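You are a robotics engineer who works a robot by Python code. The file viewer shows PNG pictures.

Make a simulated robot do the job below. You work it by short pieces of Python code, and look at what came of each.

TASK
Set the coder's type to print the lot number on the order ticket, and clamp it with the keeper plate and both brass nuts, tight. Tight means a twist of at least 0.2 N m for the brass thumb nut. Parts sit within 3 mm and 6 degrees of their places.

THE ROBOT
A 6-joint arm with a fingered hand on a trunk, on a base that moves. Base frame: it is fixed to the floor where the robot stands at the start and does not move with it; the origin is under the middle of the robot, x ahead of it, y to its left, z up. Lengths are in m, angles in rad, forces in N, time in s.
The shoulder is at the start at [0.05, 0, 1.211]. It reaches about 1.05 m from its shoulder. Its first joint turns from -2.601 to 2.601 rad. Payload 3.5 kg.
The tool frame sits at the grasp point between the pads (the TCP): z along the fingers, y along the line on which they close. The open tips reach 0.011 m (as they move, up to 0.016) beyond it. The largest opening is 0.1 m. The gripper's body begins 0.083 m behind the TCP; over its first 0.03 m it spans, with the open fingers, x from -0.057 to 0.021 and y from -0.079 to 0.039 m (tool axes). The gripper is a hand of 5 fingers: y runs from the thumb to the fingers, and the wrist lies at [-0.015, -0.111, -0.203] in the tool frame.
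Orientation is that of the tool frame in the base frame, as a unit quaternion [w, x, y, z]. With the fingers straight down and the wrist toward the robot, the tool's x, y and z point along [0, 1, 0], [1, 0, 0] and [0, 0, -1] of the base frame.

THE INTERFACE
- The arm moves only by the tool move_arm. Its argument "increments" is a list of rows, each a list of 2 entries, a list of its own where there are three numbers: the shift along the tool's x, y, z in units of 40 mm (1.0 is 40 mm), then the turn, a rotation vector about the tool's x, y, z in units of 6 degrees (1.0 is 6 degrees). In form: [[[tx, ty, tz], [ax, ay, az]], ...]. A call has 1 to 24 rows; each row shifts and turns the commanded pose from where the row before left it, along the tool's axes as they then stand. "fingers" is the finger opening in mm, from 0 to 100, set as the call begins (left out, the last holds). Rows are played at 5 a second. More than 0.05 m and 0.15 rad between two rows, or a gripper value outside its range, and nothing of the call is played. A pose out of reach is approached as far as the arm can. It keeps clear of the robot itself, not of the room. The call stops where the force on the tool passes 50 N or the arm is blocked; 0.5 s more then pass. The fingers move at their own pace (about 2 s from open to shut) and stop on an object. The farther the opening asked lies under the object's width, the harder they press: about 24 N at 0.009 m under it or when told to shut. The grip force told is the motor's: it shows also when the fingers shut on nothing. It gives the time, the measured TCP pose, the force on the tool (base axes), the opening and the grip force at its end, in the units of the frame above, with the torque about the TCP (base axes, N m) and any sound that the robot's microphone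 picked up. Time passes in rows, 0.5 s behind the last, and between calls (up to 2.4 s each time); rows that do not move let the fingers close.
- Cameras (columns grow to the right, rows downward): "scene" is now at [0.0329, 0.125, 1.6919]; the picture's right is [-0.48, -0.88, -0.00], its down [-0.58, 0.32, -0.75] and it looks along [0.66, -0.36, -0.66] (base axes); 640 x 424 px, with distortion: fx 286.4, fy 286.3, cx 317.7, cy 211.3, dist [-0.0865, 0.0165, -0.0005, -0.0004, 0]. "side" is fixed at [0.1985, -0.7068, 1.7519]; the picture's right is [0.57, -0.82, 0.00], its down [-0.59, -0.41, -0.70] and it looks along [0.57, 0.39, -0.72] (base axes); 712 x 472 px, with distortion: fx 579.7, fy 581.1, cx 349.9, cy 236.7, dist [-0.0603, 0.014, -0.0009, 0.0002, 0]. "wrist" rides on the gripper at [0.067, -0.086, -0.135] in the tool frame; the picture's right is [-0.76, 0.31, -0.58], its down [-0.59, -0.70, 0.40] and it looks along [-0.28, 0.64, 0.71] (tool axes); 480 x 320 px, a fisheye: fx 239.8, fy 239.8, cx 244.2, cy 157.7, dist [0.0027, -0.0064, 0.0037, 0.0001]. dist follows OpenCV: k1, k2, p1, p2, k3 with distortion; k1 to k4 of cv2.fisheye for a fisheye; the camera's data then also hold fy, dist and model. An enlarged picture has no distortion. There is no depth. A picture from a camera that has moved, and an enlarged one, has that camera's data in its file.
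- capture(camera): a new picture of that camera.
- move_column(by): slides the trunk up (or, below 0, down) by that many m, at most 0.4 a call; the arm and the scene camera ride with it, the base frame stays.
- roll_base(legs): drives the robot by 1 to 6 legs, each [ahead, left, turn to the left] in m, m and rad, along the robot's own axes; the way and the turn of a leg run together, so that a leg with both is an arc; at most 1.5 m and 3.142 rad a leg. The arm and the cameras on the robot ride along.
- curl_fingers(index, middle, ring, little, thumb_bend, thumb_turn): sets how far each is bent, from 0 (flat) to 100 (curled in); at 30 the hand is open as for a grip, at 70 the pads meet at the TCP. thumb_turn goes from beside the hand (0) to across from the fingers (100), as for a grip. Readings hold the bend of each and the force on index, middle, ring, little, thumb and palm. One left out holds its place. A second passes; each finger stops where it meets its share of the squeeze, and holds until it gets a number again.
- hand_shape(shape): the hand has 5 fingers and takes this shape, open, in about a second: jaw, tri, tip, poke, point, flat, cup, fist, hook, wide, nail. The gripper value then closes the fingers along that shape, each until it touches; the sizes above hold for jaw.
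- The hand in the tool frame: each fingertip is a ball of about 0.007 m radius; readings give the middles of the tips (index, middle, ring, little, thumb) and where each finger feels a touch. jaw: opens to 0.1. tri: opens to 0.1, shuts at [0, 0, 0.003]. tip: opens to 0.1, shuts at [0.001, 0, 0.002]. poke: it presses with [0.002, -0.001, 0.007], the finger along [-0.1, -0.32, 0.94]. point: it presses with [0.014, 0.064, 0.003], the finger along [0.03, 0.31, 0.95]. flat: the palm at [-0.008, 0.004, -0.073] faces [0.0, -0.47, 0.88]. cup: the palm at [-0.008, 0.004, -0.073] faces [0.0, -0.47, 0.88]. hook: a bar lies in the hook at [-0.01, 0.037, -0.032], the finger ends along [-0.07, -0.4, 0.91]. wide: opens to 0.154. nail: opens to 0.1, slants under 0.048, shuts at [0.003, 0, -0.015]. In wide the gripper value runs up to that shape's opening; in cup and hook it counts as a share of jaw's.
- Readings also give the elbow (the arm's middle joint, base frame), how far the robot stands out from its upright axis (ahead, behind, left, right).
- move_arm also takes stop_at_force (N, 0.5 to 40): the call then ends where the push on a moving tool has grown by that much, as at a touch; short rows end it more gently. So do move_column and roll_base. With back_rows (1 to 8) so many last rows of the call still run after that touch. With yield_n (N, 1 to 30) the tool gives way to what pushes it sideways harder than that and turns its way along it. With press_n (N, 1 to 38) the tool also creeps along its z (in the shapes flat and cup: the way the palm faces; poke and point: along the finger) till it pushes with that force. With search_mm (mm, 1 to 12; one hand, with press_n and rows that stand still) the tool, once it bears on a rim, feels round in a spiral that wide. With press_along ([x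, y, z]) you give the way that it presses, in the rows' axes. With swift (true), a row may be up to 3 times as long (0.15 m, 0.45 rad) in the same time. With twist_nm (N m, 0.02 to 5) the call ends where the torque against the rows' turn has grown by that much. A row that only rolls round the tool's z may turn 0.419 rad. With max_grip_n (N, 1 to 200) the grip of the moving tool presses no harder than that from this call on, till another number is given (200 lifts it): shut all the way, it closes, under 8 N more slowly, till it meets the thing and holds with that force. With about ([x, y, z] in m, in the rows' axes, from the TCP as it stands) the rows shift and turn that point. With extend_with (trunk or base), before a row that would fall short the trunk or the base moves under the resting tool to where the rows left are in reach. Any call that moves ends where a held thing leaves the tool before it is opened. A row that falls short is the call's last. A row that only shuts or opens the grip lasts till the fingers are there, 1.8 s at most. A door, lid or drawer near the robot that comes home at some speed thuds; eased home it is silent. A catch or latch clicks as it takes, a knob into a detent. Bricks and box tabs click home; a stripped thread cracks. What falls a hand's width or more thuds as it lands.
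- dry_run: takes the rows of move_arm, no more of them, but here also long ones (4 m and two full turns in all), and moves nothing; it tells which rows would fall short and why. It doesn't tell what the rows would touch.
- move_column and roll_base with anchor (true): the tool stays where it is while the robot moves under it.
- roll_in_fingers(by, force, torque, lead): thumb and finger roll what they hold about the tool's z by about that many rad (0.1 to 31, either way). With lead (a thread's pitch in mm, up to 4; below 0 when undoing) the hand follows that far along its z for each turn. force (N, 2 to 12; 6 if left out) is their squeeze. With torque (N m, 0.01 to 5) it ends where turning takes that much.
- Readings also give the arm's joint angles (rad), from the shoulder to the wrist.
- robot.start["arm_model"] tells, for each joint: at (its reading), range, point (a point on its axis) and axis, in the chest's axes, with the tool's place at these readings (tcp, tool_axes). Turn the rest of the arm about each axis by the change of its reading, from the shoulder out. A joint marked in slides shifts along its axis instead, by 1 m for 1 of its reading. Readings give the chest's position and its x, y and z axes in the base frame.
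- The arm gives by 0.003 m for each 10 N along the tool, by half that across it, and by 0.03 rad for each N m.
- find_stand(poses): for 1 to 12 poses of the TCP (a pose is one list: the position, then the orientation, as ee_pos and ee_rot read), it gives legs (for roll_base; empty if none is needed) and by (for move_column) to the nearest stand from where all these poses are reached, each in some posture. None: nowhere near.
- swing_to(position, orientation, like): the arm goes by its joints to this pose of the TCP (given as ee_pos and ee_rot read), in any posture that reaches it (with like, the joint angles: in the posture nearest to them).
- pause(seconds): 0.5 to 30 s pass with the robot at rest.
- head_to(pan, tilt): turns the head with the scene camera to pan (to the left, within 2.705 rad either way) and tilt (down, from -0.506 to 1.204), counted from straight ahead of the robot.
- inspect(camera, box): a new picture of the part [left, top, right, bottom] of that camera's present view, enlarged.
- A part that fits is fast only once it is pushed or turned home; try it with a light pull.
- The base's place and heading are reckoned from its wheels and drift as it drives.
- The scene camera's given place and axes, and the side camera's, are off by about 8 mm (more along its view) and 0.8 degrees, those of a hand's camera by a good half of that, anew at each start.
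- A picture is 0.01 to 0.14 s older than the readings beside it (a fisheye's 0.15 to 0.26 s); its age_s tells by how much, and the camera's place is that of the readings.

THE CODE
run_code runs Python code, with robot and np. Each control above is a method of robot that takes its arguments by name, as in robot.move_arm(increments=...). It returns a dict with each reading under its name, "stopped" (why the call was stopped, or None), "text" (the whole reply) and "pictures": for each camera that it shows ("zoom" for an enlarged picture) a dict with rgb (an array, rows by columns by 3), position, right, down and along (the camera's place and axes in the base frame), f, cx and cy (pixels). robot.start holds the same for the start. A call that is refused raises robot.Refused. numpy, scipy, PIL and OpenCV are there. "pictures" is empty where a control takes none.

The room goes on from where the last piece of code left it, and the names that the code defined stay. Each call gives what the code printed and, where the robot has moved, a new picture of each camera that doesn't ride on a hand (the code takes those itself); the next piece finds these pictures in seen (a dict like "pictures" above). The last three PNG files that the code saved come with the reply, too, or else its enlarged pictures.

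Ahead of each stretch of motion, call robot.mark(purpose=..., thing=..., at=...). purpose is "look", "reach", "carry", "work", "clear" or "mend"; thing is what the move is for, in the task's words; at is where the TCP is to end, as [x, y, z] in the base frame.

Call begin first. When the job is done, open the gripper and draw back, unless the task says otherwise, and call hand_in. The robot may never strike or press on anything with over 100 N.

Request:
begin()

```text
The code runs in /workdir/runs/start0.
time_s: 0.0
ee_pos: [0.2662, -0.5582, 1.0667]
ee_rot: [0.0, 0.707, 0.707, 0.0]
ft_force: [-0.6, 1.4, 0.6]
wrist_torque: [0.01, 0.02, 0.01]
opening: 0.0999
gripper_force: 0.1
shape: jaw
bend: [30.0, 30.0, 30.0, 30.0, 30.0, 98.0]
finger forces: [0.0, 0.1, 0.0, 0.1, 0.0, 0.0]
fingertips: [[0.006, 0.0547, 0.0004], [-0.0114, 0.0566, 0.0039], [-0.0285, 0.0574, -0.0004], [-0.0429, 0.0527, -0.0213], [-0.0002, -0.0582, 0.003]]
joint angles: [1.388, 1.67, 0.0, 0.105, 0.634, -1.541, -1.365]
elbow: [0.1384, -0.4754, 1.2581]
trunk travel left (down, up): [-0.706, 0.004]
robot x, y, heading: [-0.0024, -0.0004, -0.004]
stands out: [0.336, 0.31, 0.31, 0.621]
chest position: [0.0, -0.0009, 1.2111]
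chest axes: [[1.0, 0.0, 0.0016], [0.0, 1.0, 0.0006], [-0.0016, -0.0006, 1.0]]
head pan, tilt: [-0.499, 0.726]
at 0 s; pictures: scene, side
```

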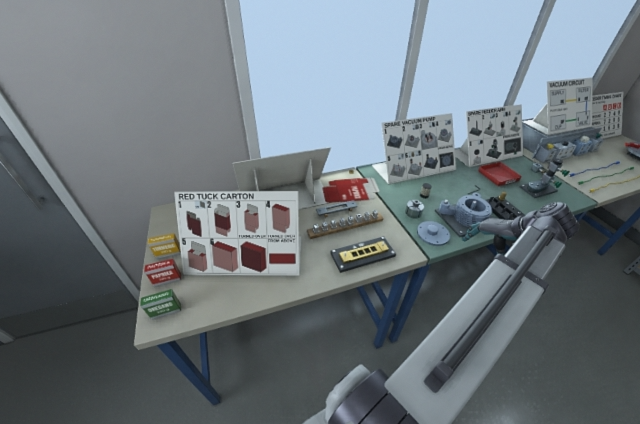

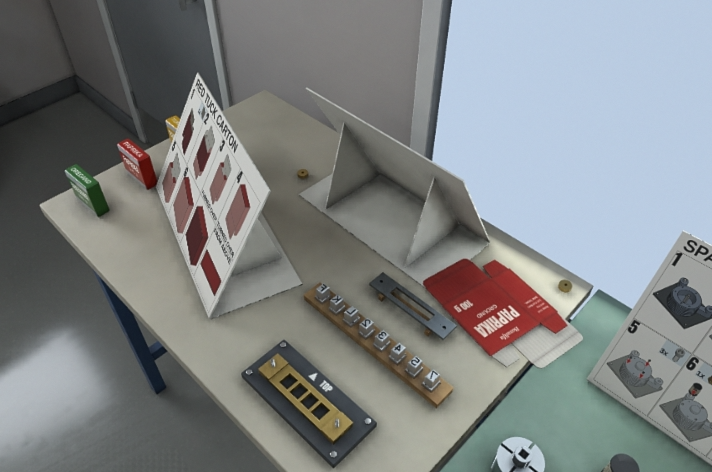

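```python
import pprint
print(robot.start.keys())
pprint.pprint({k:v for k,v in robot.start.items() if k not in('pictures','text')})
from PIL import Image
def save(p,name):
    Image.fromarray(np.asarray(p['rgb']).astype(np.uint8)).save(name)
r=robot.inspect(camera='side',box=[230,325,390,472]); print(r.keys()); z=r['pictures']['zoom']; save(z,'a.png'); print({k:v for k,v in z.items() if k!='rgb'}, z['rgb'].shape)
r=robot.inspect(camera='side',box=[295,260,470,415]); save(r['pictures']['zoom'],'b.png')
r=robot.inspect(camera='scene',box=[220,140,410,290]); save(r['pictures']['zoom'],'c.png')
```

```text
dict_keys(['stopped', 'text', 'time_s', 'ee_pos', 'ee_rot', 'ft_force', 'wrist_torque', 'opening', 'gripper_force', 'shape', 'bend', 'finger forces', 'fingertips', 'joint angles', 'elbow', 'trunk travel left (down, up)', 'robot x, y, heading', 'stands out', 'chest position', 'chest axes', 'head pan, tilt', 'pictures', 'arm_model'])
{'arm_model': {'at': [1.38806,
                      1.67063,
                      0.0,
                      0.10559,
                      0.63286,
                      -1.54165,
                      -1.36485],
               'axis': [[-0.0016, -0.0006, -1.0],
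                        [-0.9833, -0.1818, 0.0017],
                        [0.0, 0.0, 0.0],
                        [0.181, -0.9784, 0.1],
                        [0.181, -0.9784, 0.1],
                        [-0.7831, -0.2049, -0.5872],
                        [0.6, -0.0005, -0.8]],
               'point': [[0.0517, 0.0007, -0.1298],
                         [0.0519, 0.0007, 0.0002],
                         [0.1171, -0.3515, 0.0362],
                         [0.1398, -0.4743, 0.0488],
                         [0.1398, -0.4743, 0.0488],
                         [0.1579, -0.5721, 0.0588],
                         [0.1969, -0.5722, 0.0068]],
               'range': [[-2.56563, 2.56563],
                         [0.66323, 2.40855],
                         [0.0, 0.0],
                         [0.0, 0.33161],
                         [-2.86234, 2.86234],
                         [-2.00713, 2.00713],
                         [-3.00197, 3.00197]],
               'slides': [False, False, False, True, False, False, False],
               'tcp': [0.2687, -0.5573, -0.1444],
               'tool_axes': [[0.0, 1.0, -0.0007],
                             [1.0, 0.0, -0.0023],
                             [-0.0023, -0.0007, -1.0]]},
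 'bend': [30.0, 30.0, 30.0, 30.0, 30.0, 98.0],
 'chest axes': [[1.0, 0.0, 0.0016],
                [0.0, 1.0, 0.0006],
                [-0.0016, -0.0006, 1.0]],
 'chest position': [0.0, -0.0009, 1.2111],
 'ee_pos': [0.2662, -0.5582, 1.0667],
 'ee_rot': [0.0, 0.707, 0.707, 0.0],
 'elbow': [0.1384, -0.4754, 1.2581],
 'finger forces': [0.0, 0.1, 0.0, 0.1, 0.0, 0.0],
 'fingertips': [[0.006, 0.0547, 0.0004],
                [-0.0114, 0.0566, 0.0039],
                [-0.0285, 0.0574, -0.0004],
                [-0.0429, 0.0527, -0.0213],
                [-0.0002, -0.0582, 0.003]],
 'ft_force': [-0.6, 1.4, 0.6],
 'gripper_force': 0.1,
 'head pan, tilt': [-0.499, 0.726],
 'joint angles': [1.388, 1.67, 0.0, 0.105, 0.634, -1.541, -1.365],
 'opening': 0.0999,
 'robot x, y, heading': [-0.0024, -0.0004, -0.004],
 'shape': 'jaw',
 'stands out': [0.336, 0.31, 0.31, 0.621],
 'stopped': None,
 'time_s': 0.0,
 'trunk travel left (down, up)': [-0.706, 0.004],
 'wrist_torque': [0.01, 0.02, 0.01]}
dict_keys(['stopped', 'text', '3.17 times; it has an f, cx and cy of its own', 'pictures'])
{'position': array([ 0.1985, -0.7068,  1.7519]), 'right': array([ 0.5657, -0.8246,  0.    ]), 'down': array([-0.5918, -0.406 , -0.6964]), 'along': array([ 0.5743,  0.3939, -0.7177]), 'f': 1839.0, 'cx': 484.4, 'cy': -280.2, 'age_s': 0.092} (475, 712, 3)
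at 0 s; pictures: a.png, b.png, c.png
```

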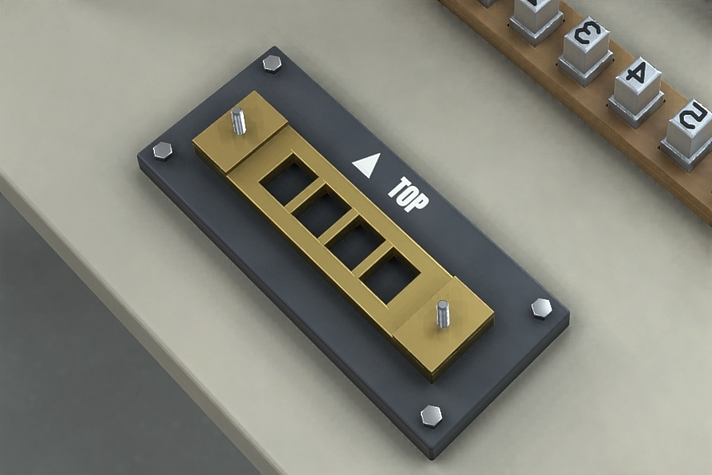

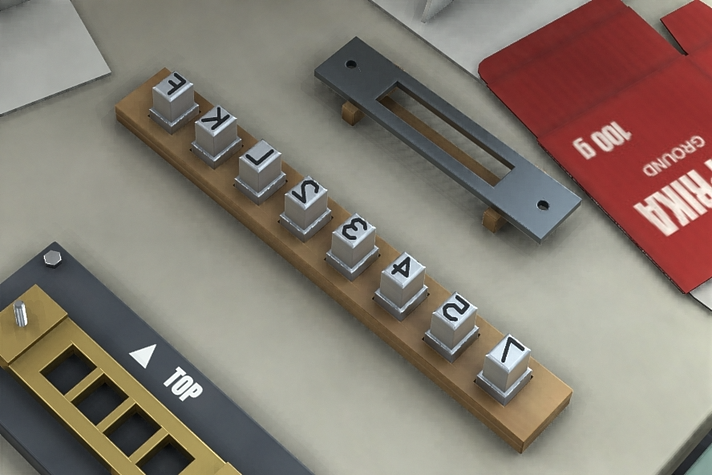

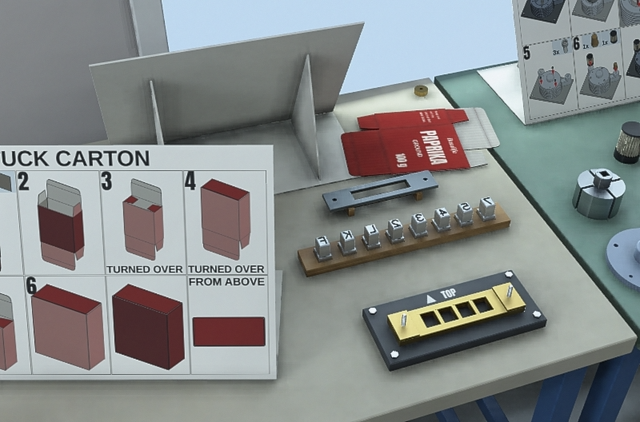

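```python
import cv2
P={}
def insp(cam,box,name):
    r=robot.inspect(camera=cam,box=box); z=r['pictures']['zoom']; P[name]=z; save(z,name+'.png'); return z
print(robot.start['pictures']['scene'].keys())
for c in ('scene','side'):
    print({k:v for k,v in robot.start['pictures'][c].items() if k!='rgb'})
z=insp('side',[270,70,600,330],'s_board')
z=insp('scene',[300,185,406,280],'c_work')
r=robot.capture(camera='wrist'); P['w0']=r['pictures']['wrist']; save(P['w0'],'w0.png'); print({k:v for k,v in P['w0'].items() if k!='rgb'})
```

```text
dict_keys(['position', 'right', 'down', 'along', 'f', 'cx', 'cy', 'fy', 'dist', 'model', 'age_s', 'rgb'])
{'position': array([0.0329, 0.125 , 1.6919]), 'right': array([-0.4793, -0.8777, -0.0013]), 'down': array([-0.5813,  0.3185, -0.7487]), 'along': array([ 0.6575, -0.3581, -0.6629]), 'f': 286.4, 'cx': 317.7, 'cy': 211.3, 'fy': 286.3, 'dist': array([-0.0865,  0.0165, -0.0005, -0.0004,  0.    ]), 'model': 'radial', 'age_s': 0.097}
{'position': array([ 0.1985, -0.7068,  1.7519]), 'right': array([ 0.5657, -0.8246,  0.    ]), 'down': array([-0.5918, -0.406 , -0.6964]), 'along': array([ 0.5743,  0.3939, -0.7177]), 'f': 579.7, 'cx': 349.9, 'cy': 236.7, 'fy': 581.1, 'dist': array([-0.0603,  0.014 , -0.0009,  0.0002,  0.    ]), 'model': 'radial', 'age_s': 0.092}
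{'position': array([ 0.18  , -0.4927,  1.201 ]), 'right': array([ 0.3064, -0.7583,  0.5754]), 'down': array([-0.7037, -0.5875, -0.3996]), 'along': array([ 0.6411, -0.2825, -0.7136]), 'f': 239.8, 'cx': 244.2, 'cy': 157.7, 'fy': 239.8, 'dist': array([ 0.0027, -0.0064,  0.0037,  0.0001]), 'model': 'fisheye', 'age_s': 0.244}
at 0 s; pictures: s_board.png, c_work.png, w0.png
```

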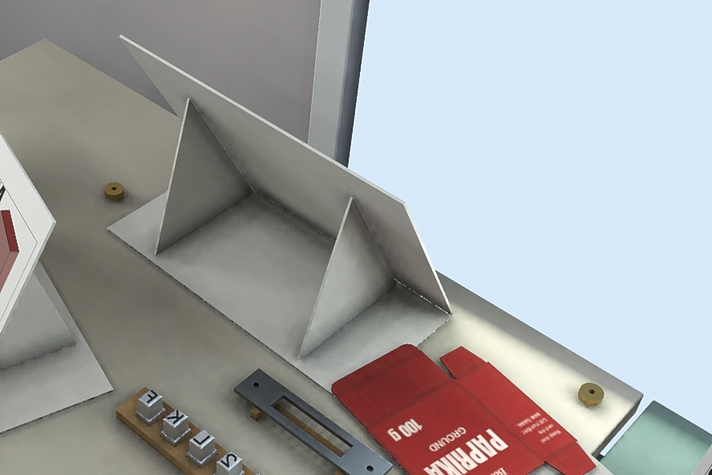

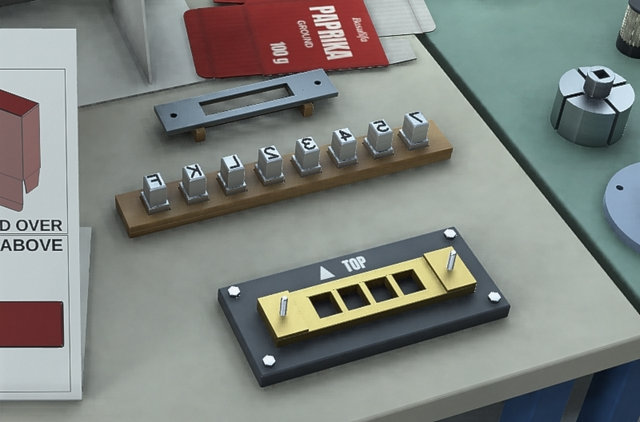

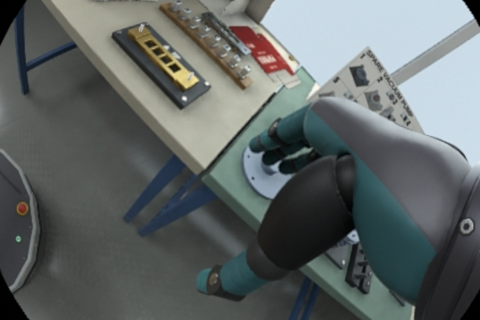

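```python
from scipy.spatial.transform import Rotation as Rot
np.set_printoptions(precision=4,suppress=True,linewidth=150)
def ray(p,u,v):
    f=p['f']; fy=p.get('fy',f)
    K=np.array([[f,0,p['cx']],[0,fy,p['cy']],[0,0,1.]])
    if 'dist' in p and p.get('model')=='fisheye':
        xy=cv2.fisheye.undistortPoints(np.array([[[u,v]]],float),K,np.array(p['dist'],float)).ravel()
    elif 'dist' in p:
        xy=cv2.undistortPoints(np.array([[[u,v]]],float),K,np.array(p['dist'],float)).ravel()
    else: xy=[(u-p['cx'])/f,(v-p['cy'])/fy]
    d=xy[0]*np.array(p['right'])+xy[1]*np.array(p['down'])+np.array(p['along'])
    return np.array(p['position'],float),d/np.linalg.norm(d)
def tri(*obs):
    A=np.zeros((3,3));b=np.zeros(3);rs=[]
    for p,u,v in obs:
        o,d=ray(p,u,v);M=np.eye(3)-np.outer(d,d);A+=M;b+=M@o;rs.append((o,M))
    X=np.linalg.solve(A,b)
    return X,[round(float(np.linalg.norm(M@(X-o))),4) for o,M in rs]
def onz(p,u,v,z):
    o,d=ray(p,u,v);return o+d*(z-o[2])/d[2]
def proj(p,X):
    X=np.asarray(X,float)-np.array(p['position']);c=np.array([X@p['right'],X@p['down'],X@p['along']])
    f=p['f']; fy=p.get('fy',f);K=np.array([[f,0,p['cx']],[0,fy,p['cy']],[0,0,1.]])
    if p.get('model')=='fisheye':
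        r=np.hypot(c[0],c[1]);th=np.arctan2(r,c[2]);k=p['dist'];td=th*(1+k[0]*th**2+k[1]*th**4+k[2]*th**6+k[3]*th**8)
        return np.array([p['cx']+f*td*c[0]/r,p['cy']+fy*td*c[1]/r])
    if 'dist' in p:
        return cv2.projectPoints(c[None],np.zeros(3),np.zeros(3),K,np.array(p['dist'],float))[0].ravel()
    return np.array([p['cx']+f*c[0]/c[2],p['cy']+fy*c[1]/c[2]])
sa=insp('side',[230,325,390,472],'sa'); sb=insp('side',[295,260,470,415],'sb'); sc=insp('scene',[220,140,410,290],'sc')
cw=P['c_work']; sbd=P['s_board']
pts={'boltFL':[(sa,272,62),(cw,234,291)],'boltNL':[(sa,162,150),(cw,269,360)],'boltFR':[(sa,541,307),(cw,450,233)],'boltNR':[(sa,431,415),(cw,494,297)],
'studLtop':[(sa,237,111),(cw,284,298)],'studRtop':[(sa,443,304),(cw,453,252)],
'F':[(sb,174,84),(cw,153,182)],'7':[(sb,509,349),(cw,415,119)],
'kL':[(sb,350,64),(cw,173,115)],'kR':[(sb,543,205),(cw,317,83)],
'nutR':[(sbd,591,391),(sc,421,89)],
'boardTL':[(sbd,121,36),(sc,90,65)],'boardTR':[(sbd,404,203),(sc,364,22)],
}
for k,o in pts.items(): print(k,*tri(*o))
```

```text
boltFL [ 0.6232 -0.2694  0.8601] [0.0046, 0.0046]
boltNL [ 0.5446 -0.256   0.8615] [0.0055, 0.0055]
boltFR [ 0.5884 -0.4774  0.8572] [0.0062, 0.0062]
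boltNR [ 0.5101 -0.4636  0.8572] [0.0066, 0.0066]
studLtop [ 0.5749 -0.2877  0.8897] [0.0054, 0.0054]
studRtop [ 0.5489 -0.4437  0.8877] [0.0062, 0.0062]
F [ 0.7571 -0.2616  0.8808] [0.0034, 0.0034]
7 [ 0.7134 -0.5284  0.8769] [0.0048, 0.0048]
kL [ 0.8517 -0.3353  0.8576] [0.0039, 0.0039]
kR [ 0.8273 -0.4924  0.8535] [0.0044, 0.0044]
nutR [ 1.0683 -0.6455  0.8415] [0.0033, 0.0033]
boardTL [ 1.0148 -0.0384  1.1085] [0.0002, 0.0002]
boardTR [ 0.9425 -0.4343  1.1026] [0.0019, 0.0019]
at 0 s; pictures: sa.png, sb.png, sc.png
```

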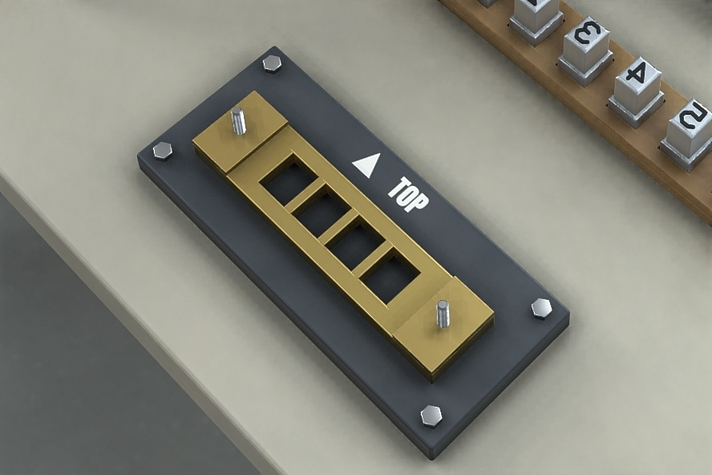

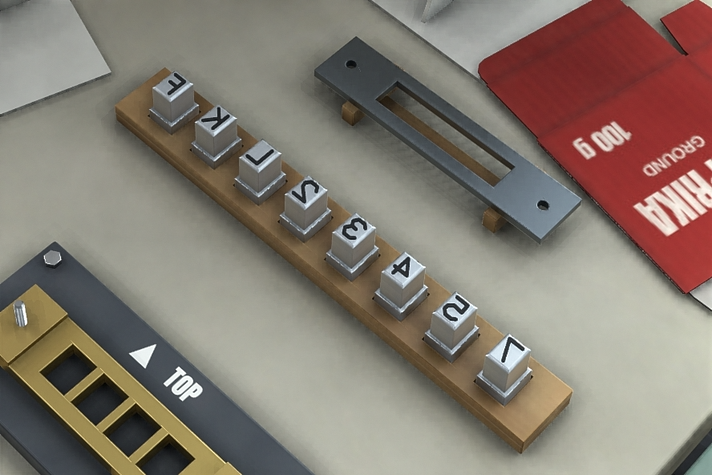

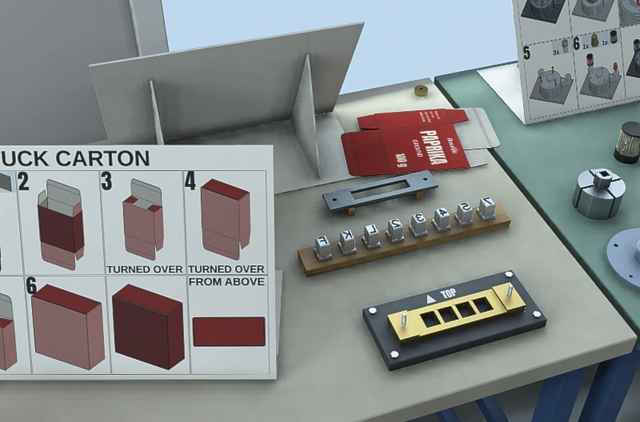

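```python
S0=robot.start['pictures']['side'];C0=robot.start['pictures']['scene']
zt=0.838
for n,(u,v) in {'tblFL':(265,91),'tblNL':(41,205),'tblFR':(592,287),'nutL':(303,175),'nutR':(565,288),'boardBR':(489,241),'boardbase L':(299,194),'tuck base':(301,284),'tuck base2':(209,317)}.items(): print('side',n,onz(S0,u,v,zt))
for n,(u,v) in {'tblFL':(151,208),'tblNL':(134,346),'tblNR':(428,260),'tblFR':(357,168),'tuckBL':(186,275),'tuckBR':(299,276)}.items(): print('scene',n,onz(C0,u,v,zt))
print('tuckTL',tri((S0,197,73),(C0,174,192)));print('tuckTR',tri((S0,270,190),(C0,298,191)));print('tuckBR',tri((S0,209,317),(C0,299,276)))
print('tblNL',tri((S0,41,205),(C0,134,346)));print('tblFL',tri((S0,265,91),(C0,151,208)))
a=insp('side',[380,0,712,330],'a'); b=insp('scene',[120,0,460,240],'b'); c=insp('scene',[0,0,300,424],'c')
```

```text
side tblFL [1.2771 0.3337 0.838 ]
side tblNL [0.6026 0.4547 0.838 ]
side tblFR [ 1.0918 -0.6948  0.838 ]
side nutL [1.0381 0.0085 0.838 ]
side nutR [ 1.0578 -0.6493  0.838 ]
side boardBR [ 1.0911 -0.4636  0.838 ]
side boardbase L [ 0.9775 -0.0264  0.838 ]
side tuck base [ 0.7629 -0.1988  0.838 ]
side tuck base2 [ 0.5956 -0.1021  0.838 ]
scene tblFL [1.2762 0.3392 0.838 ]
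scene tblNL [0.6051 0.4505 0.838 ]
scene tblNR [ 0.4307 -0.5713  0.838 ]
scene tblFR [ 1.0892 -0.6945  0.838 ]
scene tuckBL [0.8025 0.2553 0.838 ]
scene tuckBR [ 0.6039 -0.1089  0.838 ]
tuckTL (array([0.9283, 0.1913, 1.1114]), [0.0005, 0.0005])
tuckTR (array([ 0.729 , -0.1806,  1.1095]), [0.0019, 0.0019])
tuckBR (array([ 0.5945, -0.1066,  0.8472]), [0.0028, 0.0028])
tblNL (array([0.6007, 0.4482, 0.8435]), [0.0005, 0.0005])
tblFL (array([1.2842, 0.3405, 0.8323]), [0.0002, 0.0002])
at 0 s; pictures: a.png, b.png, c.png
```

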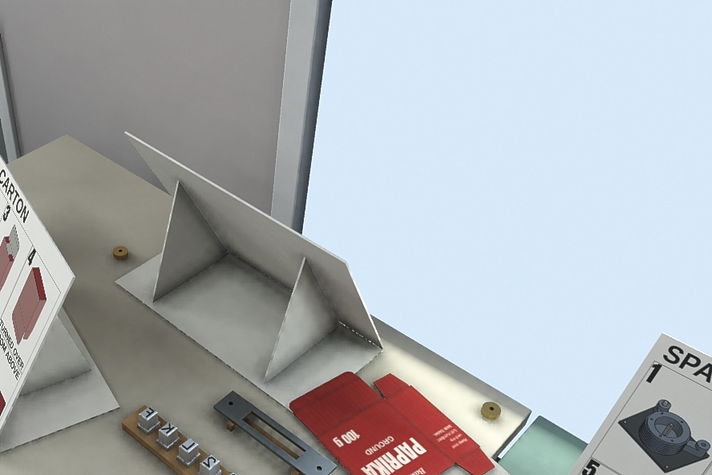

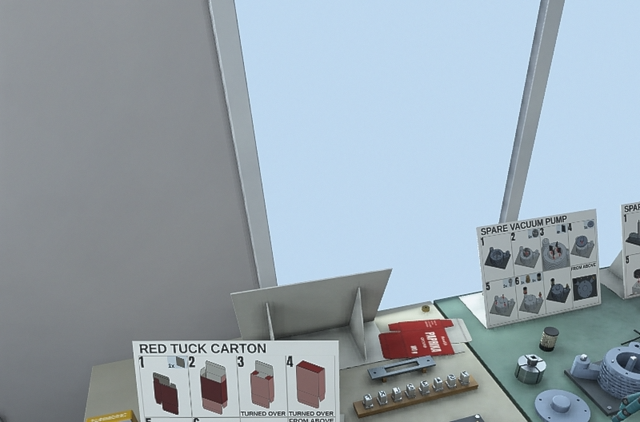

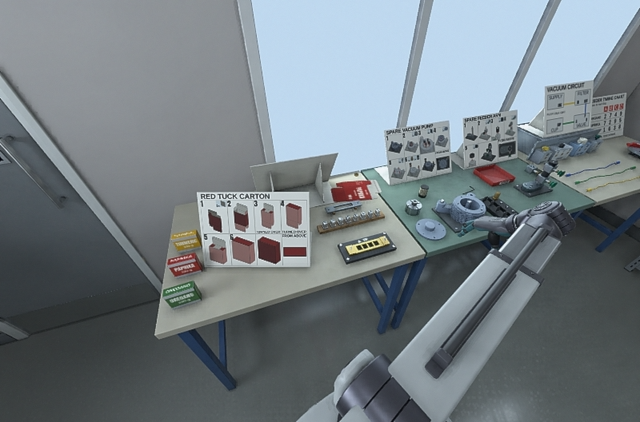

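```python
e1=np.array([0.9857,-0.168,0]);e1/=np.linalg.norm(e1);e2=np.array([-e1[1],e1[0],0]);e3=np.array([0,0,1.]);E=np.stack([e1,e2,e3],1)
toT=lambda X:E.T@np.asarray(X,float); toB=lambda X:E@np.asarray(X,float)
for n,(u,v) in {'legNL':(218,404),'legNR':(378,347),'leg2':(392,343)}.items(): print(n,toT(onz(C0,u,v,0)))
print('legNL side',toT(onz(S0,160,392,0)))
# window frame line
def plane(p,a,b):
    o,d1=ray(p,*a);_,d2=ray(p,*b);n=np.cross(d1,d2);return n,n@o
n1,c1=plane(P['a'],(331,0),(302,232));n2,c2=plane(P['b'],(234,0),(276,285))
for z in(1.0,1.3): print('frame',toT(np.linalg.solve(np.array([n1,n2,e3]),[c1,c2,z])))
# wall base at the left of the table
for u,v in [(3,345),(130,313)]: print('wall/floor',toT(onz(C0,u,v,0)))
for u,v in [(0,143),(95,113)]: print('wall/floor side',toT(onz(S0,u,v,0)))
s_r1=insp('side',[300,270,400,349],'s_r1');s_r2=insp('side',[350,322,468,401],'s_r2');s_n=insp('side',[506,248,624,327],'s_nR')
```

```text
legNL [0.5558 0.4926 0.    ]
legNR [ 0.5616 -0.4341  0.    ]
leg2 [ 0.5545 -0.524   0.    ]
legNL side [0.5657 0.4726 0.    ]
frame [ 1.2936 -0.0034  1.    ]
frame [ 1.2897 -0.005   1.3   ]
wall/floor [1.266  1.7788 0.    ]
wall/floor [1.2662 1.0059 0.    ]
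wall/floor side [0.7643 2.2709 0.    ]
wall/floor side [1.2423 2.1536 0.    ]
at 0 s; pictures: s_r1.png, s_r2.png, s_nR.png
```

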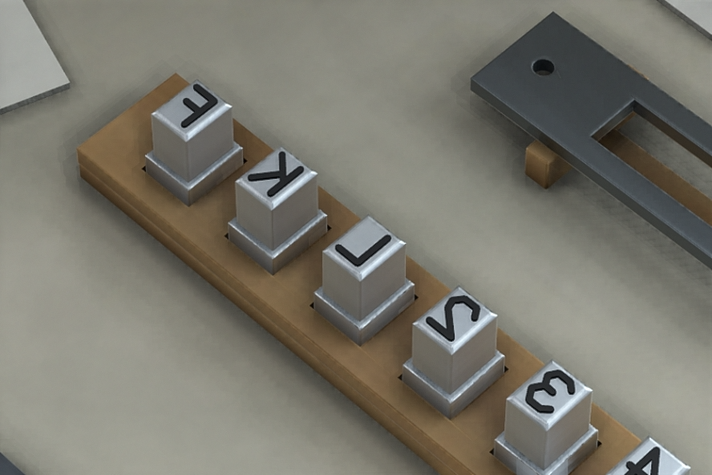

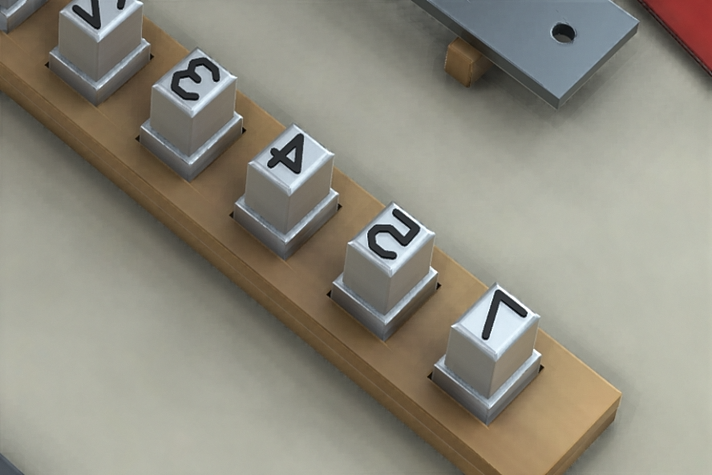

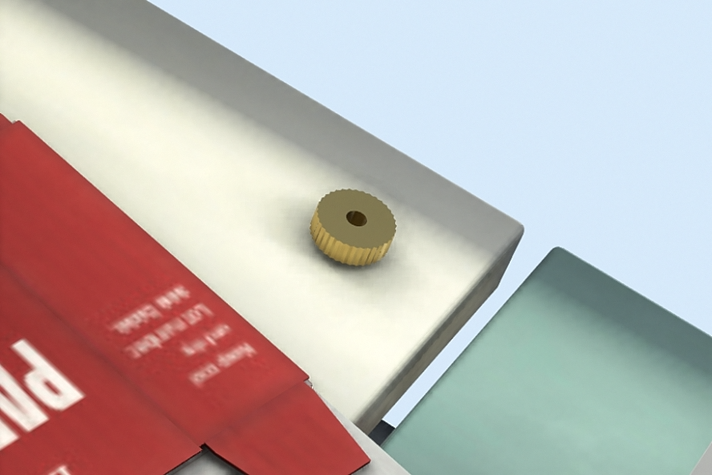

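```python
from PIL import ImageDraw
def projN(p,X):
    X=np.asarray(X,float)-np.array(p['position']);c=np.stack([X@p['right'],X@p['down'],X@p['along']],-1)
    f=p['f']; fy=p.get('fy',f)
    if p.get('model')=='fisheye':
        r=np.hypot(c[...,0],c[...,1]);th=np.arctan2(r,c[...,2]);k=p['dist'];td=th*(1+k[0]*th**2+k[1]*th**4+k[2]*th**6+k[3]*th**8)
        return np.stack([p['cx']+f*td*c[...,0]/r,p['cy']+fy*td*c[...,1]/r],-1)
    x=c[...,0]/c[...,2];y=c[...,1]/c[...,2]
    if 'dist' in p:
        k=p['dist'];r2=x*x+y*y;s=1+k[0]*r2+k[1]*r2**2
        x,y=x*s+2*k[2]*x*y+k[3]*(r2+2*x*x),y*s+k[2]*(r2+2*y*y)+2*k[3]*x*y
    return np.stack([p['cx']+f*x,p['cy']+fy*y],-1)
def topview(p,a0,a1,b0,b1,z,res=0.0002,grid=0.01):
    # table frame: a=e1 (up in picture), b=e2 (left)
    A=np.arange(a1,a0,-res);B=np.arange(b1,b0,-res);aa,bb=np.meshgrid(A,B,indexing='ij')
    X=aa[...,None]*e1+bb[...,None]*e2+z*e3
    uv=projN(p,X).astype(np.float32)
    im=Image.fromarray(cv2.remap(np.asarray(p['rgb']).astype(np.uint8),uv[...,0],uv[...,1],cv2.INTER_CUBIC))
    if grid:
        d=ImageDraw.Draw(im)
        for a in np.arange(np.ceil(a0/grid)*grid,a1,grid):
            y=(a1-a)/res;d.line([(0,y),(8,y)],fill=(255,0,0));d.text((10,y-5),'%.3f'%a,fill=(255,0,0))
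        for i,b in enumerate(np.arange(np.ceil(b0/grid)*grid,b1,grid)):
            x=(b1-b)/res;d.line([(x,0),(x,8)],fill=(255,0,0))
            if i%2==0:d.text((x-15,10),'%.3f'%b,fill=(255,0,0))
    return im
topview(sb,0.75,0.94,-0.44,-0.09,0.878,res=0.0003).save('a.png')
topview(sa,0.55,0.68,-0.40,-0.13,0.868,res=0.00025).save('b.png')
topview(cw,0.55,0.94,-0.44,-0.09,0.868,res=0.0004).save('c.png')
def Rdown(yaw=0,):  # tool straight down, tool y along e1 turned left by yaw
    y=np.cos(yaw)*e1+np.sin(yaw)*e2; z=-e3; return np.stack([np.cross(y,z),y,z],1)
def quat(R): q=Rot.from_matrix(R).as_quat(); return [q[3],q[0],q[1],q[2]]
def Rq(q): return Rot.from_quat([q[1],q[2],q[3],q[0]]).as_matrix()
def pose(t,R): return list(map(float,toB(t)))+list(map(float,quat(R)))
print(robot.find_stand(poses=[pose([0.99,0.09,1.2],Rdown(-np.pi/2))])['text'])
print(robot.find_stand(poses=[pose([0.99,0.09,1.2],Rdown(-np.pi/2)),pose([0.615,-0.228,0.93],Rdown()),pose([0.79,-0.40,0.87],Rdown()),pose([0.897,-0.267,0.85],Rdown())])['text'])
```

```text
legs: [[0.375, 0.0, 0.0]]
by: 0.0
legs: [[0.375, 0.15, 0.0], [0.0, 0.0, 0.262]]
by: -0.1
at 0 s; pictures: scene, side, a.png, b.png, c.png
```

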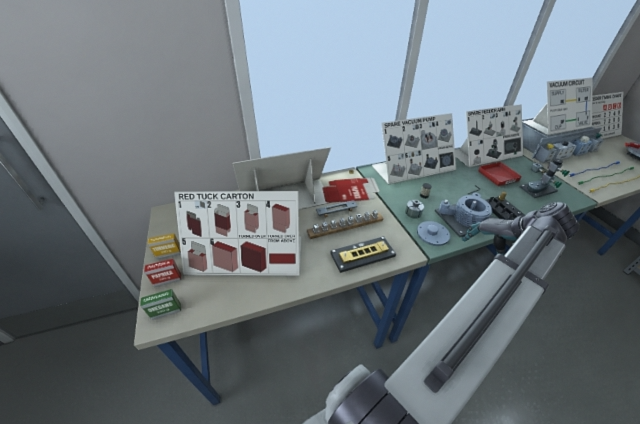

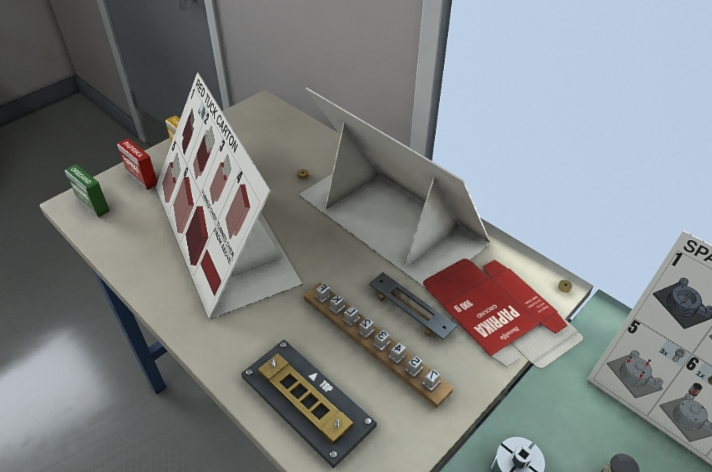

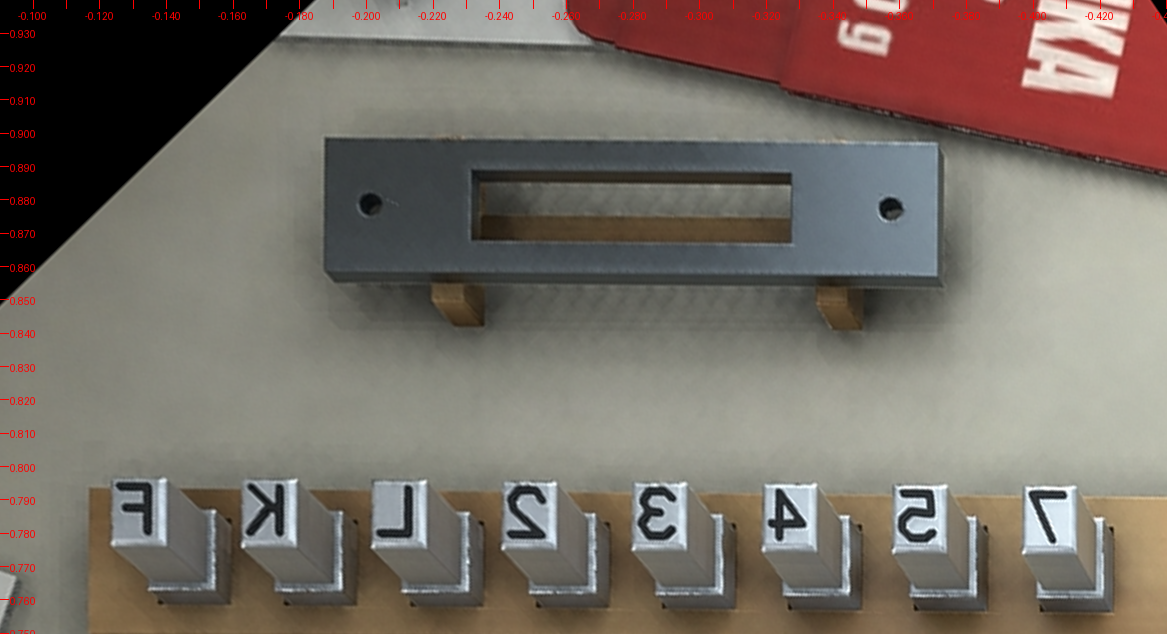

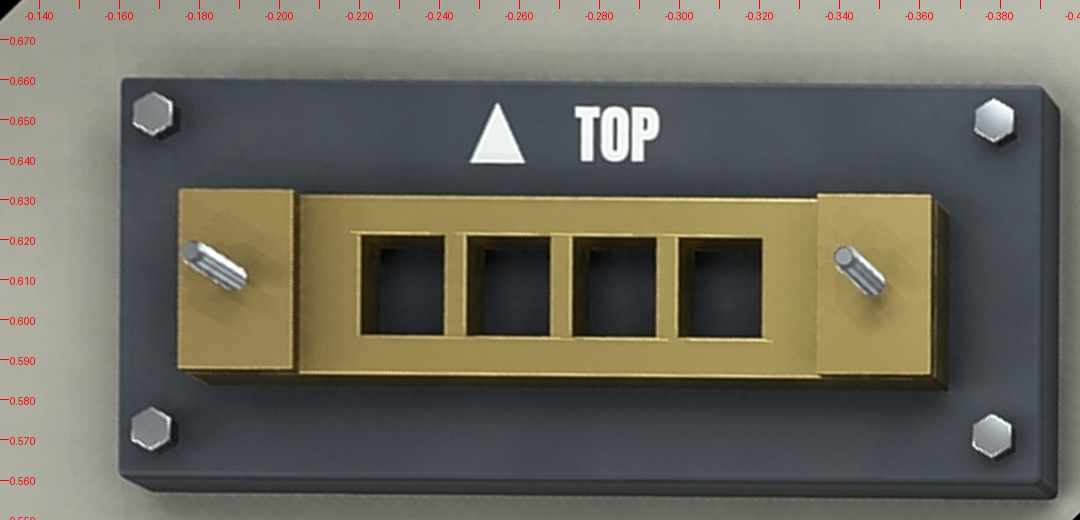

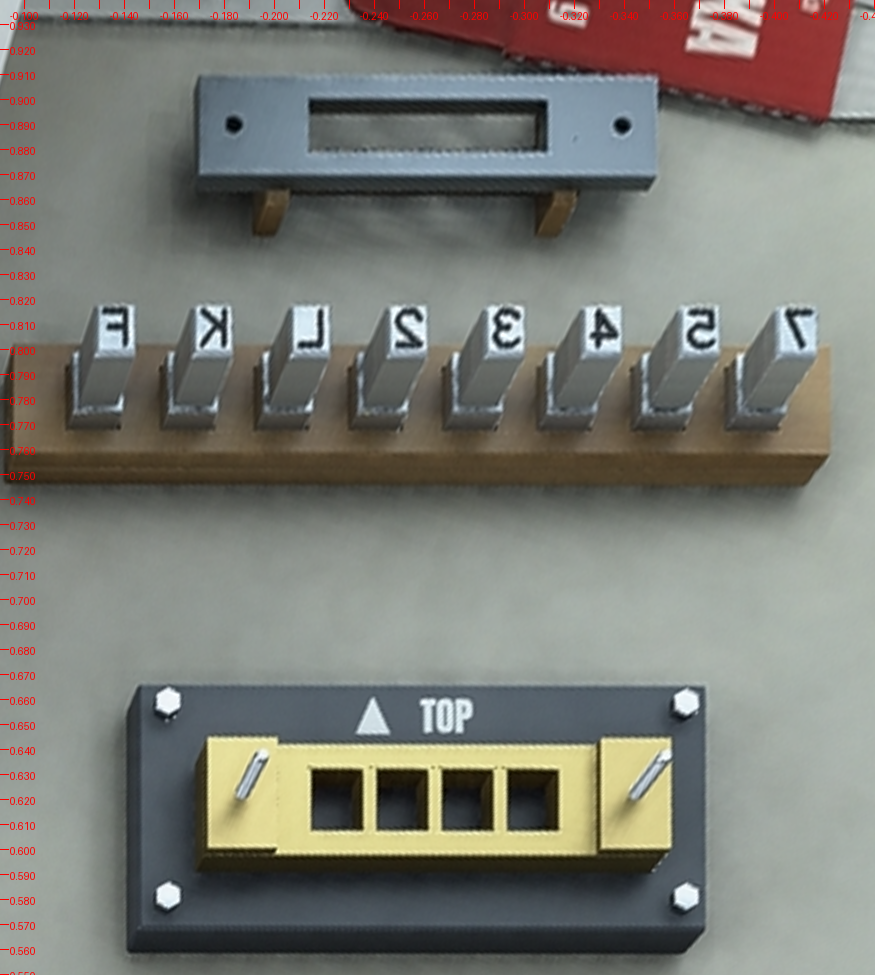

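```python
AM=robot.start['arm_model']
def fk(q,chest=(np.zeros(3),np.eye(3))):
    R=np.eye(3);t=np.zeros(3)
    for i in range(7):
        a=np.array(AM['axis'][i]);d=q[i]-AM['at'][i]
        if np.linalg.norm(a)<.5: continue
        a=a/np.linalg.norm(a)
        if AM['slides'][i]: Ri=np.eye(3);ti=a*d
        else:
            Ri=Rot.from_rotvec(a*d).as_matrix();p=np.array(AM['point'][i]);ti=p-Ri@p
        t=R@ti+t;R=R@Ri
    p=R@np.array(AM['tcp'])+t;Rt=R@np.array(AM['tool_axes']).T
    return chest[0]+chest[1]@p,chest[1]@Rt
from scipy.optimize import least_squares
def ik(p,R,chest,q0=None):
    q0=np.array(AM['at'] if q0 is None else q0,float)
    def f(q):
        pp,RR=fk(q,chest);return np.r_[pp-p,0.2*Rot.from_matrix(RR.T@R).as_rotvec(),1e-3*q[2]]
    return least_squares(f,q0).x
ch=(np.r_[toB([0.2,0.192,0])[:2],1.211],np.eye(3))
q=None
for n,t,R in [('slot L',[.615,-.228,.93],Rdown()),('slot R',[.615,-.306,.88],Rdown()),('K',[.79,-.17,.87],Rdown()),('7',[.79,-.40,.87],Rdown()),('keeper',[.897,-.267,.85],Rdown()),('studL',[.615,-.187,.9],Rdown(-.8)),('mid',[.75,-.15,1.22],Rdown(-.8)),('look',[1.0,.09,1.21],Rdown(-np.pi/2))]:
    q=ik(toB(t),R,ch,q);print(n,q)
print(AM['range'])
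# still pictures for calibration
for n,b in {'i_cH':[325,222,405,275],'i_cR':[302,192,388,249],'i_cB':[225,140,385,246]}.items(): insp('scene',b,n)
for n,b in {'i_wH':[105,15,240,105],'i_wR':[160,0,295,90]}.items(): insp('wrist',b,n)
```

```text
slot L [ 1.2224  1.4187 -0.      0.0373  0.6143 -1.1429 -1.2359]
slot R [ 1.2888  1.353   0.      0.1144  0.6447 -1.1282 -1.3367]
K [ 0.9032  1.3357  0.      0.1128  0.5422 -0.9013 -0.9816]
7 [ 1.1328  1.3886  0.      0.283   0.6015 -1.0676 -1.174 ]
keeper [ 0.9036  1.355   0.      0.258   0.5346 -0.918  -0.9695]
studL [ 1.0267  1.3195  0.     -0.0446  0.0579 -0.675  -0.0905]
mid [ 0.7714  1.9733 -0.      0.0614 -0.1204 -1.3378  0.1872]
look [ 0.1694  1.8404  0.      0.2812 -0.6625 -1.7838  1.4067]
[[-2.56563, 2.56563], [0.66323, 2.40855], [0.0, 0.0], [0.0, 0.33161], [-2.86234, 2.86234], [-2.00713, 2.00713], [-3.00197, 3.00197]]
at 0 s; pictures: i_cB.png, i_wH.png, i_wR.png
```

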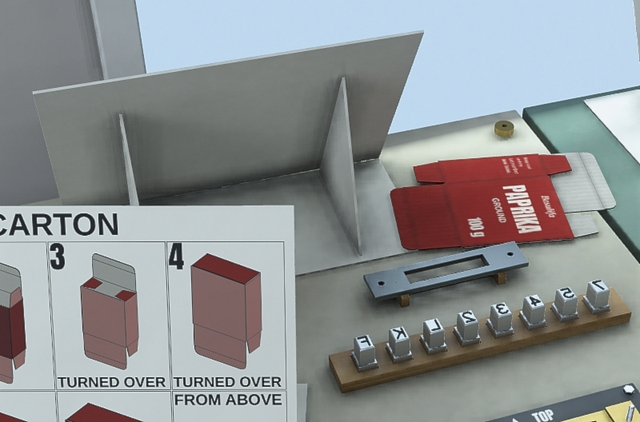

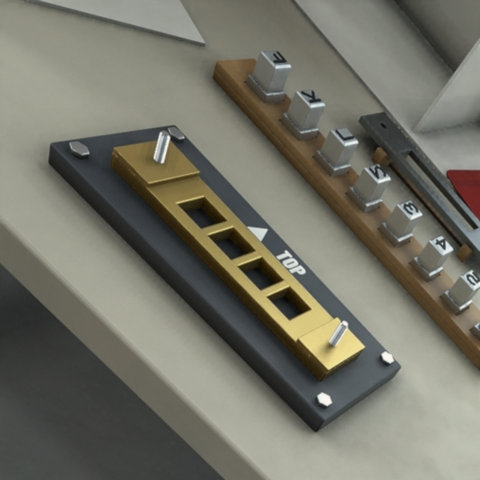

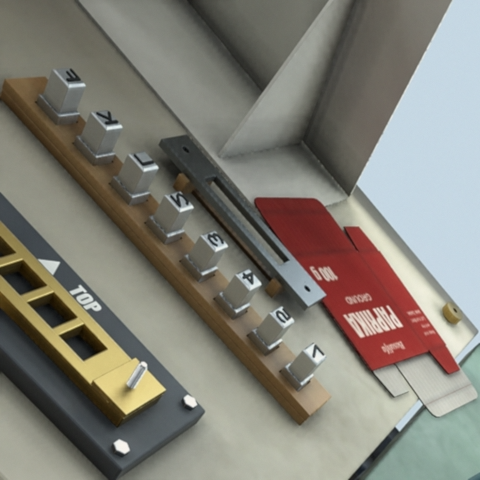

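```python
st=robot.start
def upd(r,show=True):
    global st
    if 'ee_pos' in r: st=r
    if show:
        R=Rq(r['ee_rot']);y=R[:,1];yaw=np.degrees(np.arctan2(y@e2,y@e1))
        print('t',r['time_s'],'T',toT(r['ee_pos']),'yaw %.2f'%yaw,'tilt',np.degrees(toT(R[:,2])[:2]).round(2),'F',toT(r['ft_force']).round(1),'Tq',toT(r['wrist_torque']).round(3),'open',r['opening'],'grip',r['gripper_force'],'stop',r['stopped'])
    return r
tb=toB([0.2,0.192,0])
robot.mark(purpose='look',thing='order ticket',at=list(map(float,toB([1.0,0.09,1.21]))))
r=upd(robot.roll_base(legs=[[float(tb[0]),float(tb[1]),0.0]]));print(r['text'])
r=upd(robot.head_to(pan=-0.95,tilt=0.8));print(r['text'])
def cap(name,cam='wrist'):
    p=robot.capture(camera=cam)['pictures'][cam];p['ee']=(np.array(st['ee_pos']),Rq(st['ee_rot']));p['cam']=cam;P[name]=p;save(p,name+'.png');return p
def insp(cam,box,name):
    r=robot.inspect(camera=cam,box=[int(round(b)) for b in box]); z=r['pictures']['zoom']; z['ee']=(np.array(st['ee_pos']),Rq(st['ee_rot']));z['cam']=cam;P[name]=z; save(z,name+'.png'); return z
cap('w1')
```

```text
t 2.1 T [ 0.5543 -0.3156  1.0667] yaw 9.51 tilt [0.16 0.03] F [-0.3 -0.8  0. ] Tq [-0.013  0.018 -0.01 ] open 0.0999 grip 0.0 stop None
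time_s: 2.1
ee_pos: [0.4934, -0.4042, 1.0667]
ee_rot: [0.001, 0.708, 0.706, 0.001]
ft_force: [-0.4, -0.7, 0.0]
wrist_torque: [-0.01, 0.02, -0.01]
opening: 0.0999
gripper_force: 0.0
shape: jaw
bend: [30.0, 30.0, 30.0, 30.0, 30.0, 98.0]
finger forces: [0.1, 0.0, 0.0, 0.0, 0.0, 0.0]
fingertips: [[0.006, 0.0547, 0.0004], [-0.0114, 0.0566, 0.0039], [-0.0285, 0.0574, -0.0004], [-0.0429, 0.0527, -0.0213], [-0.0002, -0.0582, 0.003]]
joint angles: [1.389, 1.67, 0.0, 0.105, 0.635, -1.543, -1.365]
elbow: [0.3661, -0.3226, 1.2637]
trunk travel left (down, up): [-0.706, 0.004]
robot x, y, heading: [0.2294, 0.155, 0.001]
stands out: [0.335, 0.339, 0.32, 0.621]
chest position: [0.228, 0.1522, 1.2128]
chest axes: [[1.0, -0.0027, 0.0022], [0.0027, 1.0, 0.001], [-0.0022, -0.001, 1.0]]
head pan, tilt: [-0.499, 0.726]
t 3.4 T [ 0.5553 -0.3171  1.0654] yaw 9.67 tilt [0. 0.] F [-0.1 -0.2  0.7] Tq [ 0.    0.   -0.04] open 0.0999 grip 0.0 stop None
time_s: 3.4
ee_pos: [0.4941, -0.4059, 1.0654]
ee_rot: [0.0, 0.707, 0.707, 0.0]
ft_force: [-0.1, -0.2, 0.7]
wrist_torque: [0.0, 0.0, -0.04]
opening: 0.0999
gripper_force: 0.0
shape: jaw
bend: [30.0, 30.0, 30.0, 30.0, 30.0, 98.0]
finger forces: [0.0, 0.0, 0.0, 0.0, 0.0, 0.0]
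fingertips: [[0.006, 0.0547, 0.0004], [-0.0114, 0.0566, 0.0039], [-0.0285, 0.0574, -0.0004], [-0.0429, 0.0527, -0.0213], [-0.0002, -0.0582, 0.003]]
joint angles: [1.388, 1.67, 0.0, 0.105, 0.634, -1.543, -1.365]
elbow: [0.3661, -0.3226, 1.2637]
trunk travel left (down, up): [-0.706, 0.004]
robot x, y, heading: [0.229, 0.1548, 0.003]
stands out: [0.336, 0.339, 0.32, 0.621]
chest position: [0.2283, 0.1524, 1.2128]
chest axes: [[1.0, -0.0026, 0.0016], [0.0026, 1.0, 0.0006], [-0.0016, -0.0006, 1.0]]
head pan, tilt: [-0.951, 0.798]
at 3 s; pictures: scene, side, w1.png
```

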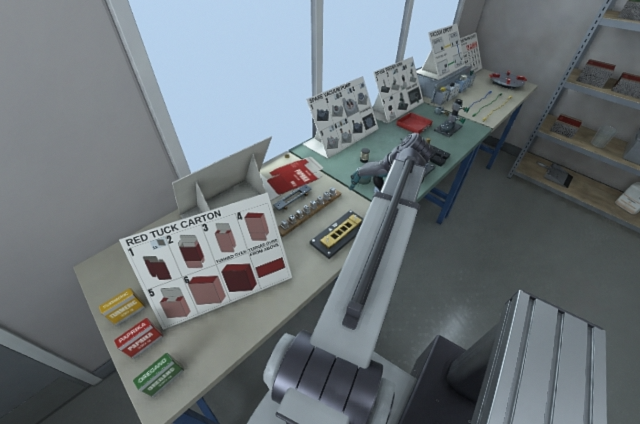

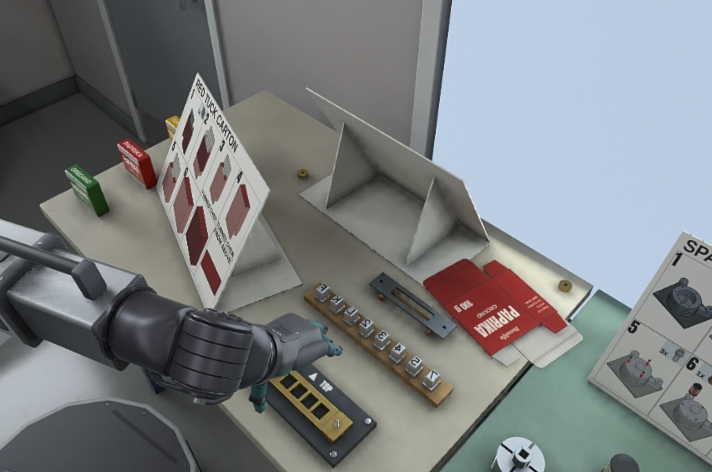

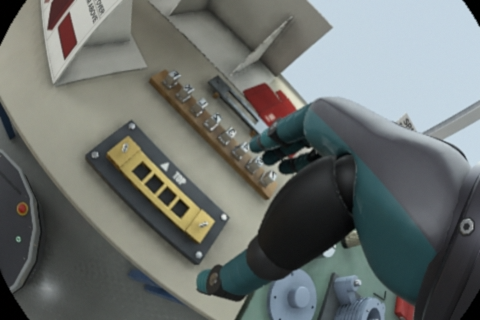

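```python
insp('wrist',[75,110,235,270],'w1H');insp('wrist',[140,55,290,205],'w1R')
insp('scene',[268,175,374,262],'c1W');insp('side',[230,300,390,472],'s1H')
from scipy.interpolate import PchipInterpolator,CubicSpline
from scipy.spatial.transform import Slerp
def cur(): return np.array(st['ee_pos'],float),Rq(st['ee_rot'])
def rows_from(poses,start=None):
    p,R=start or cur();rows=[]
    for pp,RR in poses:
        rows.append([list(map(float,R.T@(pp-p)/0.04)),list(map(float,Rot.from_matrix(R.T@RR).as_rotvec()/np.radians(6)))]);p,R=pp,RR
    return rows
def plan(wps,step=0.04,rstep=0.12,n=None,start=None,ease=True,rnd=0.04):
    """wps: [(table xyz,R)], rounded polyline with eased speed"""
    p0,R0=start or cur()
    ps=[p0]+[toB(w[0]) for w in wps];Rs=[R0]+[w[1] for w in wps]
    L=[0]
    for i in range(1,len(ps)):
        L.append(L[-1]+max(np.linalg.norm(ps[i]-ps[i-1])/step,Rot.from_matrix(Rs[i-1].T@Rs[i]).magnitude()/rstep,1e-3))
    L=np.array(L);ps=np.array(ps);sl=Slerp(L,Rot.from_matrix(Rs))
    def pos(s):
        x=np.array([np.interp(s,L,ps[:,k]) for k in range(3)])
        for i in range(1,len(L)-1):
            d=min(rnd/step,(L[i]-L[i-1])*.5,(L[i+1]-L[i])*.5)
            if abs(s-L[i])<d:
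                a=ps[i]+(ps[i-1]-ps[i])*d/(L[i]-L[i-1]);b=ps[i]+(ps[i+1]-ps[i])*d/(L[i+1]-L[i]);u=(s-L[i]+d)/(2*d)
                x=(1-u)**2*a+2*u*(1-u)*ps[i]+u*u*b
        return x
    if n is None: n=max(1,int(np.ceil(L[-1]+(1.9 if ease and L[-1]>0.3 else 0))))
    w=np.ones(n)
    if ease and n>=5: w[0]=w[-1]=.3;w[1]=w[-2]=.72
    elif ease and n>=3: w[0]=w[-1]=.5
    ss=np.cumsum(w)/w.sum()*L[-1];ss[-1]=L[-1]
    return [(pos(s),sl(min(s,L[-1])).as_matrix()) for s in ss]
def chest(): return np.array(st['chest position']),np.array(st['chest axes']).T
def check(poses,every=1):
    q=np.array(st['joint angles'],float)
    for i,(p,R) in enumerate(poses):
        q=ik(p,R,chest(),q)
        bad=[j for j in range(7) if j!=2 and not AM['range'][j][0]<=q[j]<=AM['range'][j][1]]
        if i%every==0 or bad or i==len(poses)-1: print(i,toT(p),'wrist',toT(p+R@[-.015,-.111,-.203]),q.round(2),'BAD' if bad else '',bad or '')
pl=plan([([0.73,-0.17,1.21],Rdown(-0.5)),([1.005,0.09,1.21],Rdown(-np.pi/2))],rnd=0.1);check(pl,2)
print(len(pl),robot.dry_run(increments=rows_from(pl))['text'])
```

```text
0 [ 0.5627 -0.3109  1.0715] wrist [ 0.4549 -0.3413  1.2745] [ 1.38  1.68 -0.    0.1   0.63 -1.52 -1.33]  
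2 [ 0.605  -0.2753  1.1065] wrist [ 0.4937 -0.2879  1.3095] [ 1.27  1.75 -0.    0.07  0.57 -1.43 -1.07]  
4 [ 0.6542 -0.2338  1.1473] wrist [ 0.5425 -0.2254  1.3503] [ 1.13  1.83 -0.    0.05  0.44 -1.35 -0.75]  
6 [ 0.7041 -0.1911  1.1834] wrist [ 0.596  -0.1619  1.3864] [ 0.97  1.91  0.    0.05  0.25 -1.31 -0.4 ]  
8 [ 0.7563 -0.1444  1.2044] wrist [ 0.6562 -0.0942  1.4074] [ 0.79  1.94  0.    0.06  0.02 -1.3  -0.02]  
10 [ 0.8108 -0.0936  1.21  ] wrist [ 0.7237 -0.0232  1.413 ] [ 0.6   1.94  0.    0.08 -0.23 -1.33  0.36]  
12 [ 0.8661 -0.0413  1.21  ] wrist [0.7961 0.0461 1.413 ] [ 0.44  1.91  0.    0.12 -0.43 -1.42  0.72]  
14 [0.9214 0.011  1.21  ] wrist [0.8718 0.1114 1.413 ] [ 0.3   1.88 -0.    0.18 -0.57 -1.56  1.02]  
16 [0.9768 0.0633 1.21  ] wrist [0.9497 0.172  1.413 ] [ 0.2   1.85  0.    0.25 -0.64 -1.71  1.29]  
18 [1.005 0.09  1.21 ] wrist [0.99  0.201 1.413] [ 0.16  1.83 -0.    0.29 -0.66 -1.78  1.41]  
19 every row is in reach
fingertips at the last pose, as now bent (base frame): [[1.005, -0.136, 1.212], [0.988, -0.135, 1.208], [0.971, -0.132, 1.212], [0.957, -0.125, 1.233], [1.019, -0.023, 1.209]]
at 3 s; pictures: scene, side, w1R.png, c1W.png, s1H.png
```

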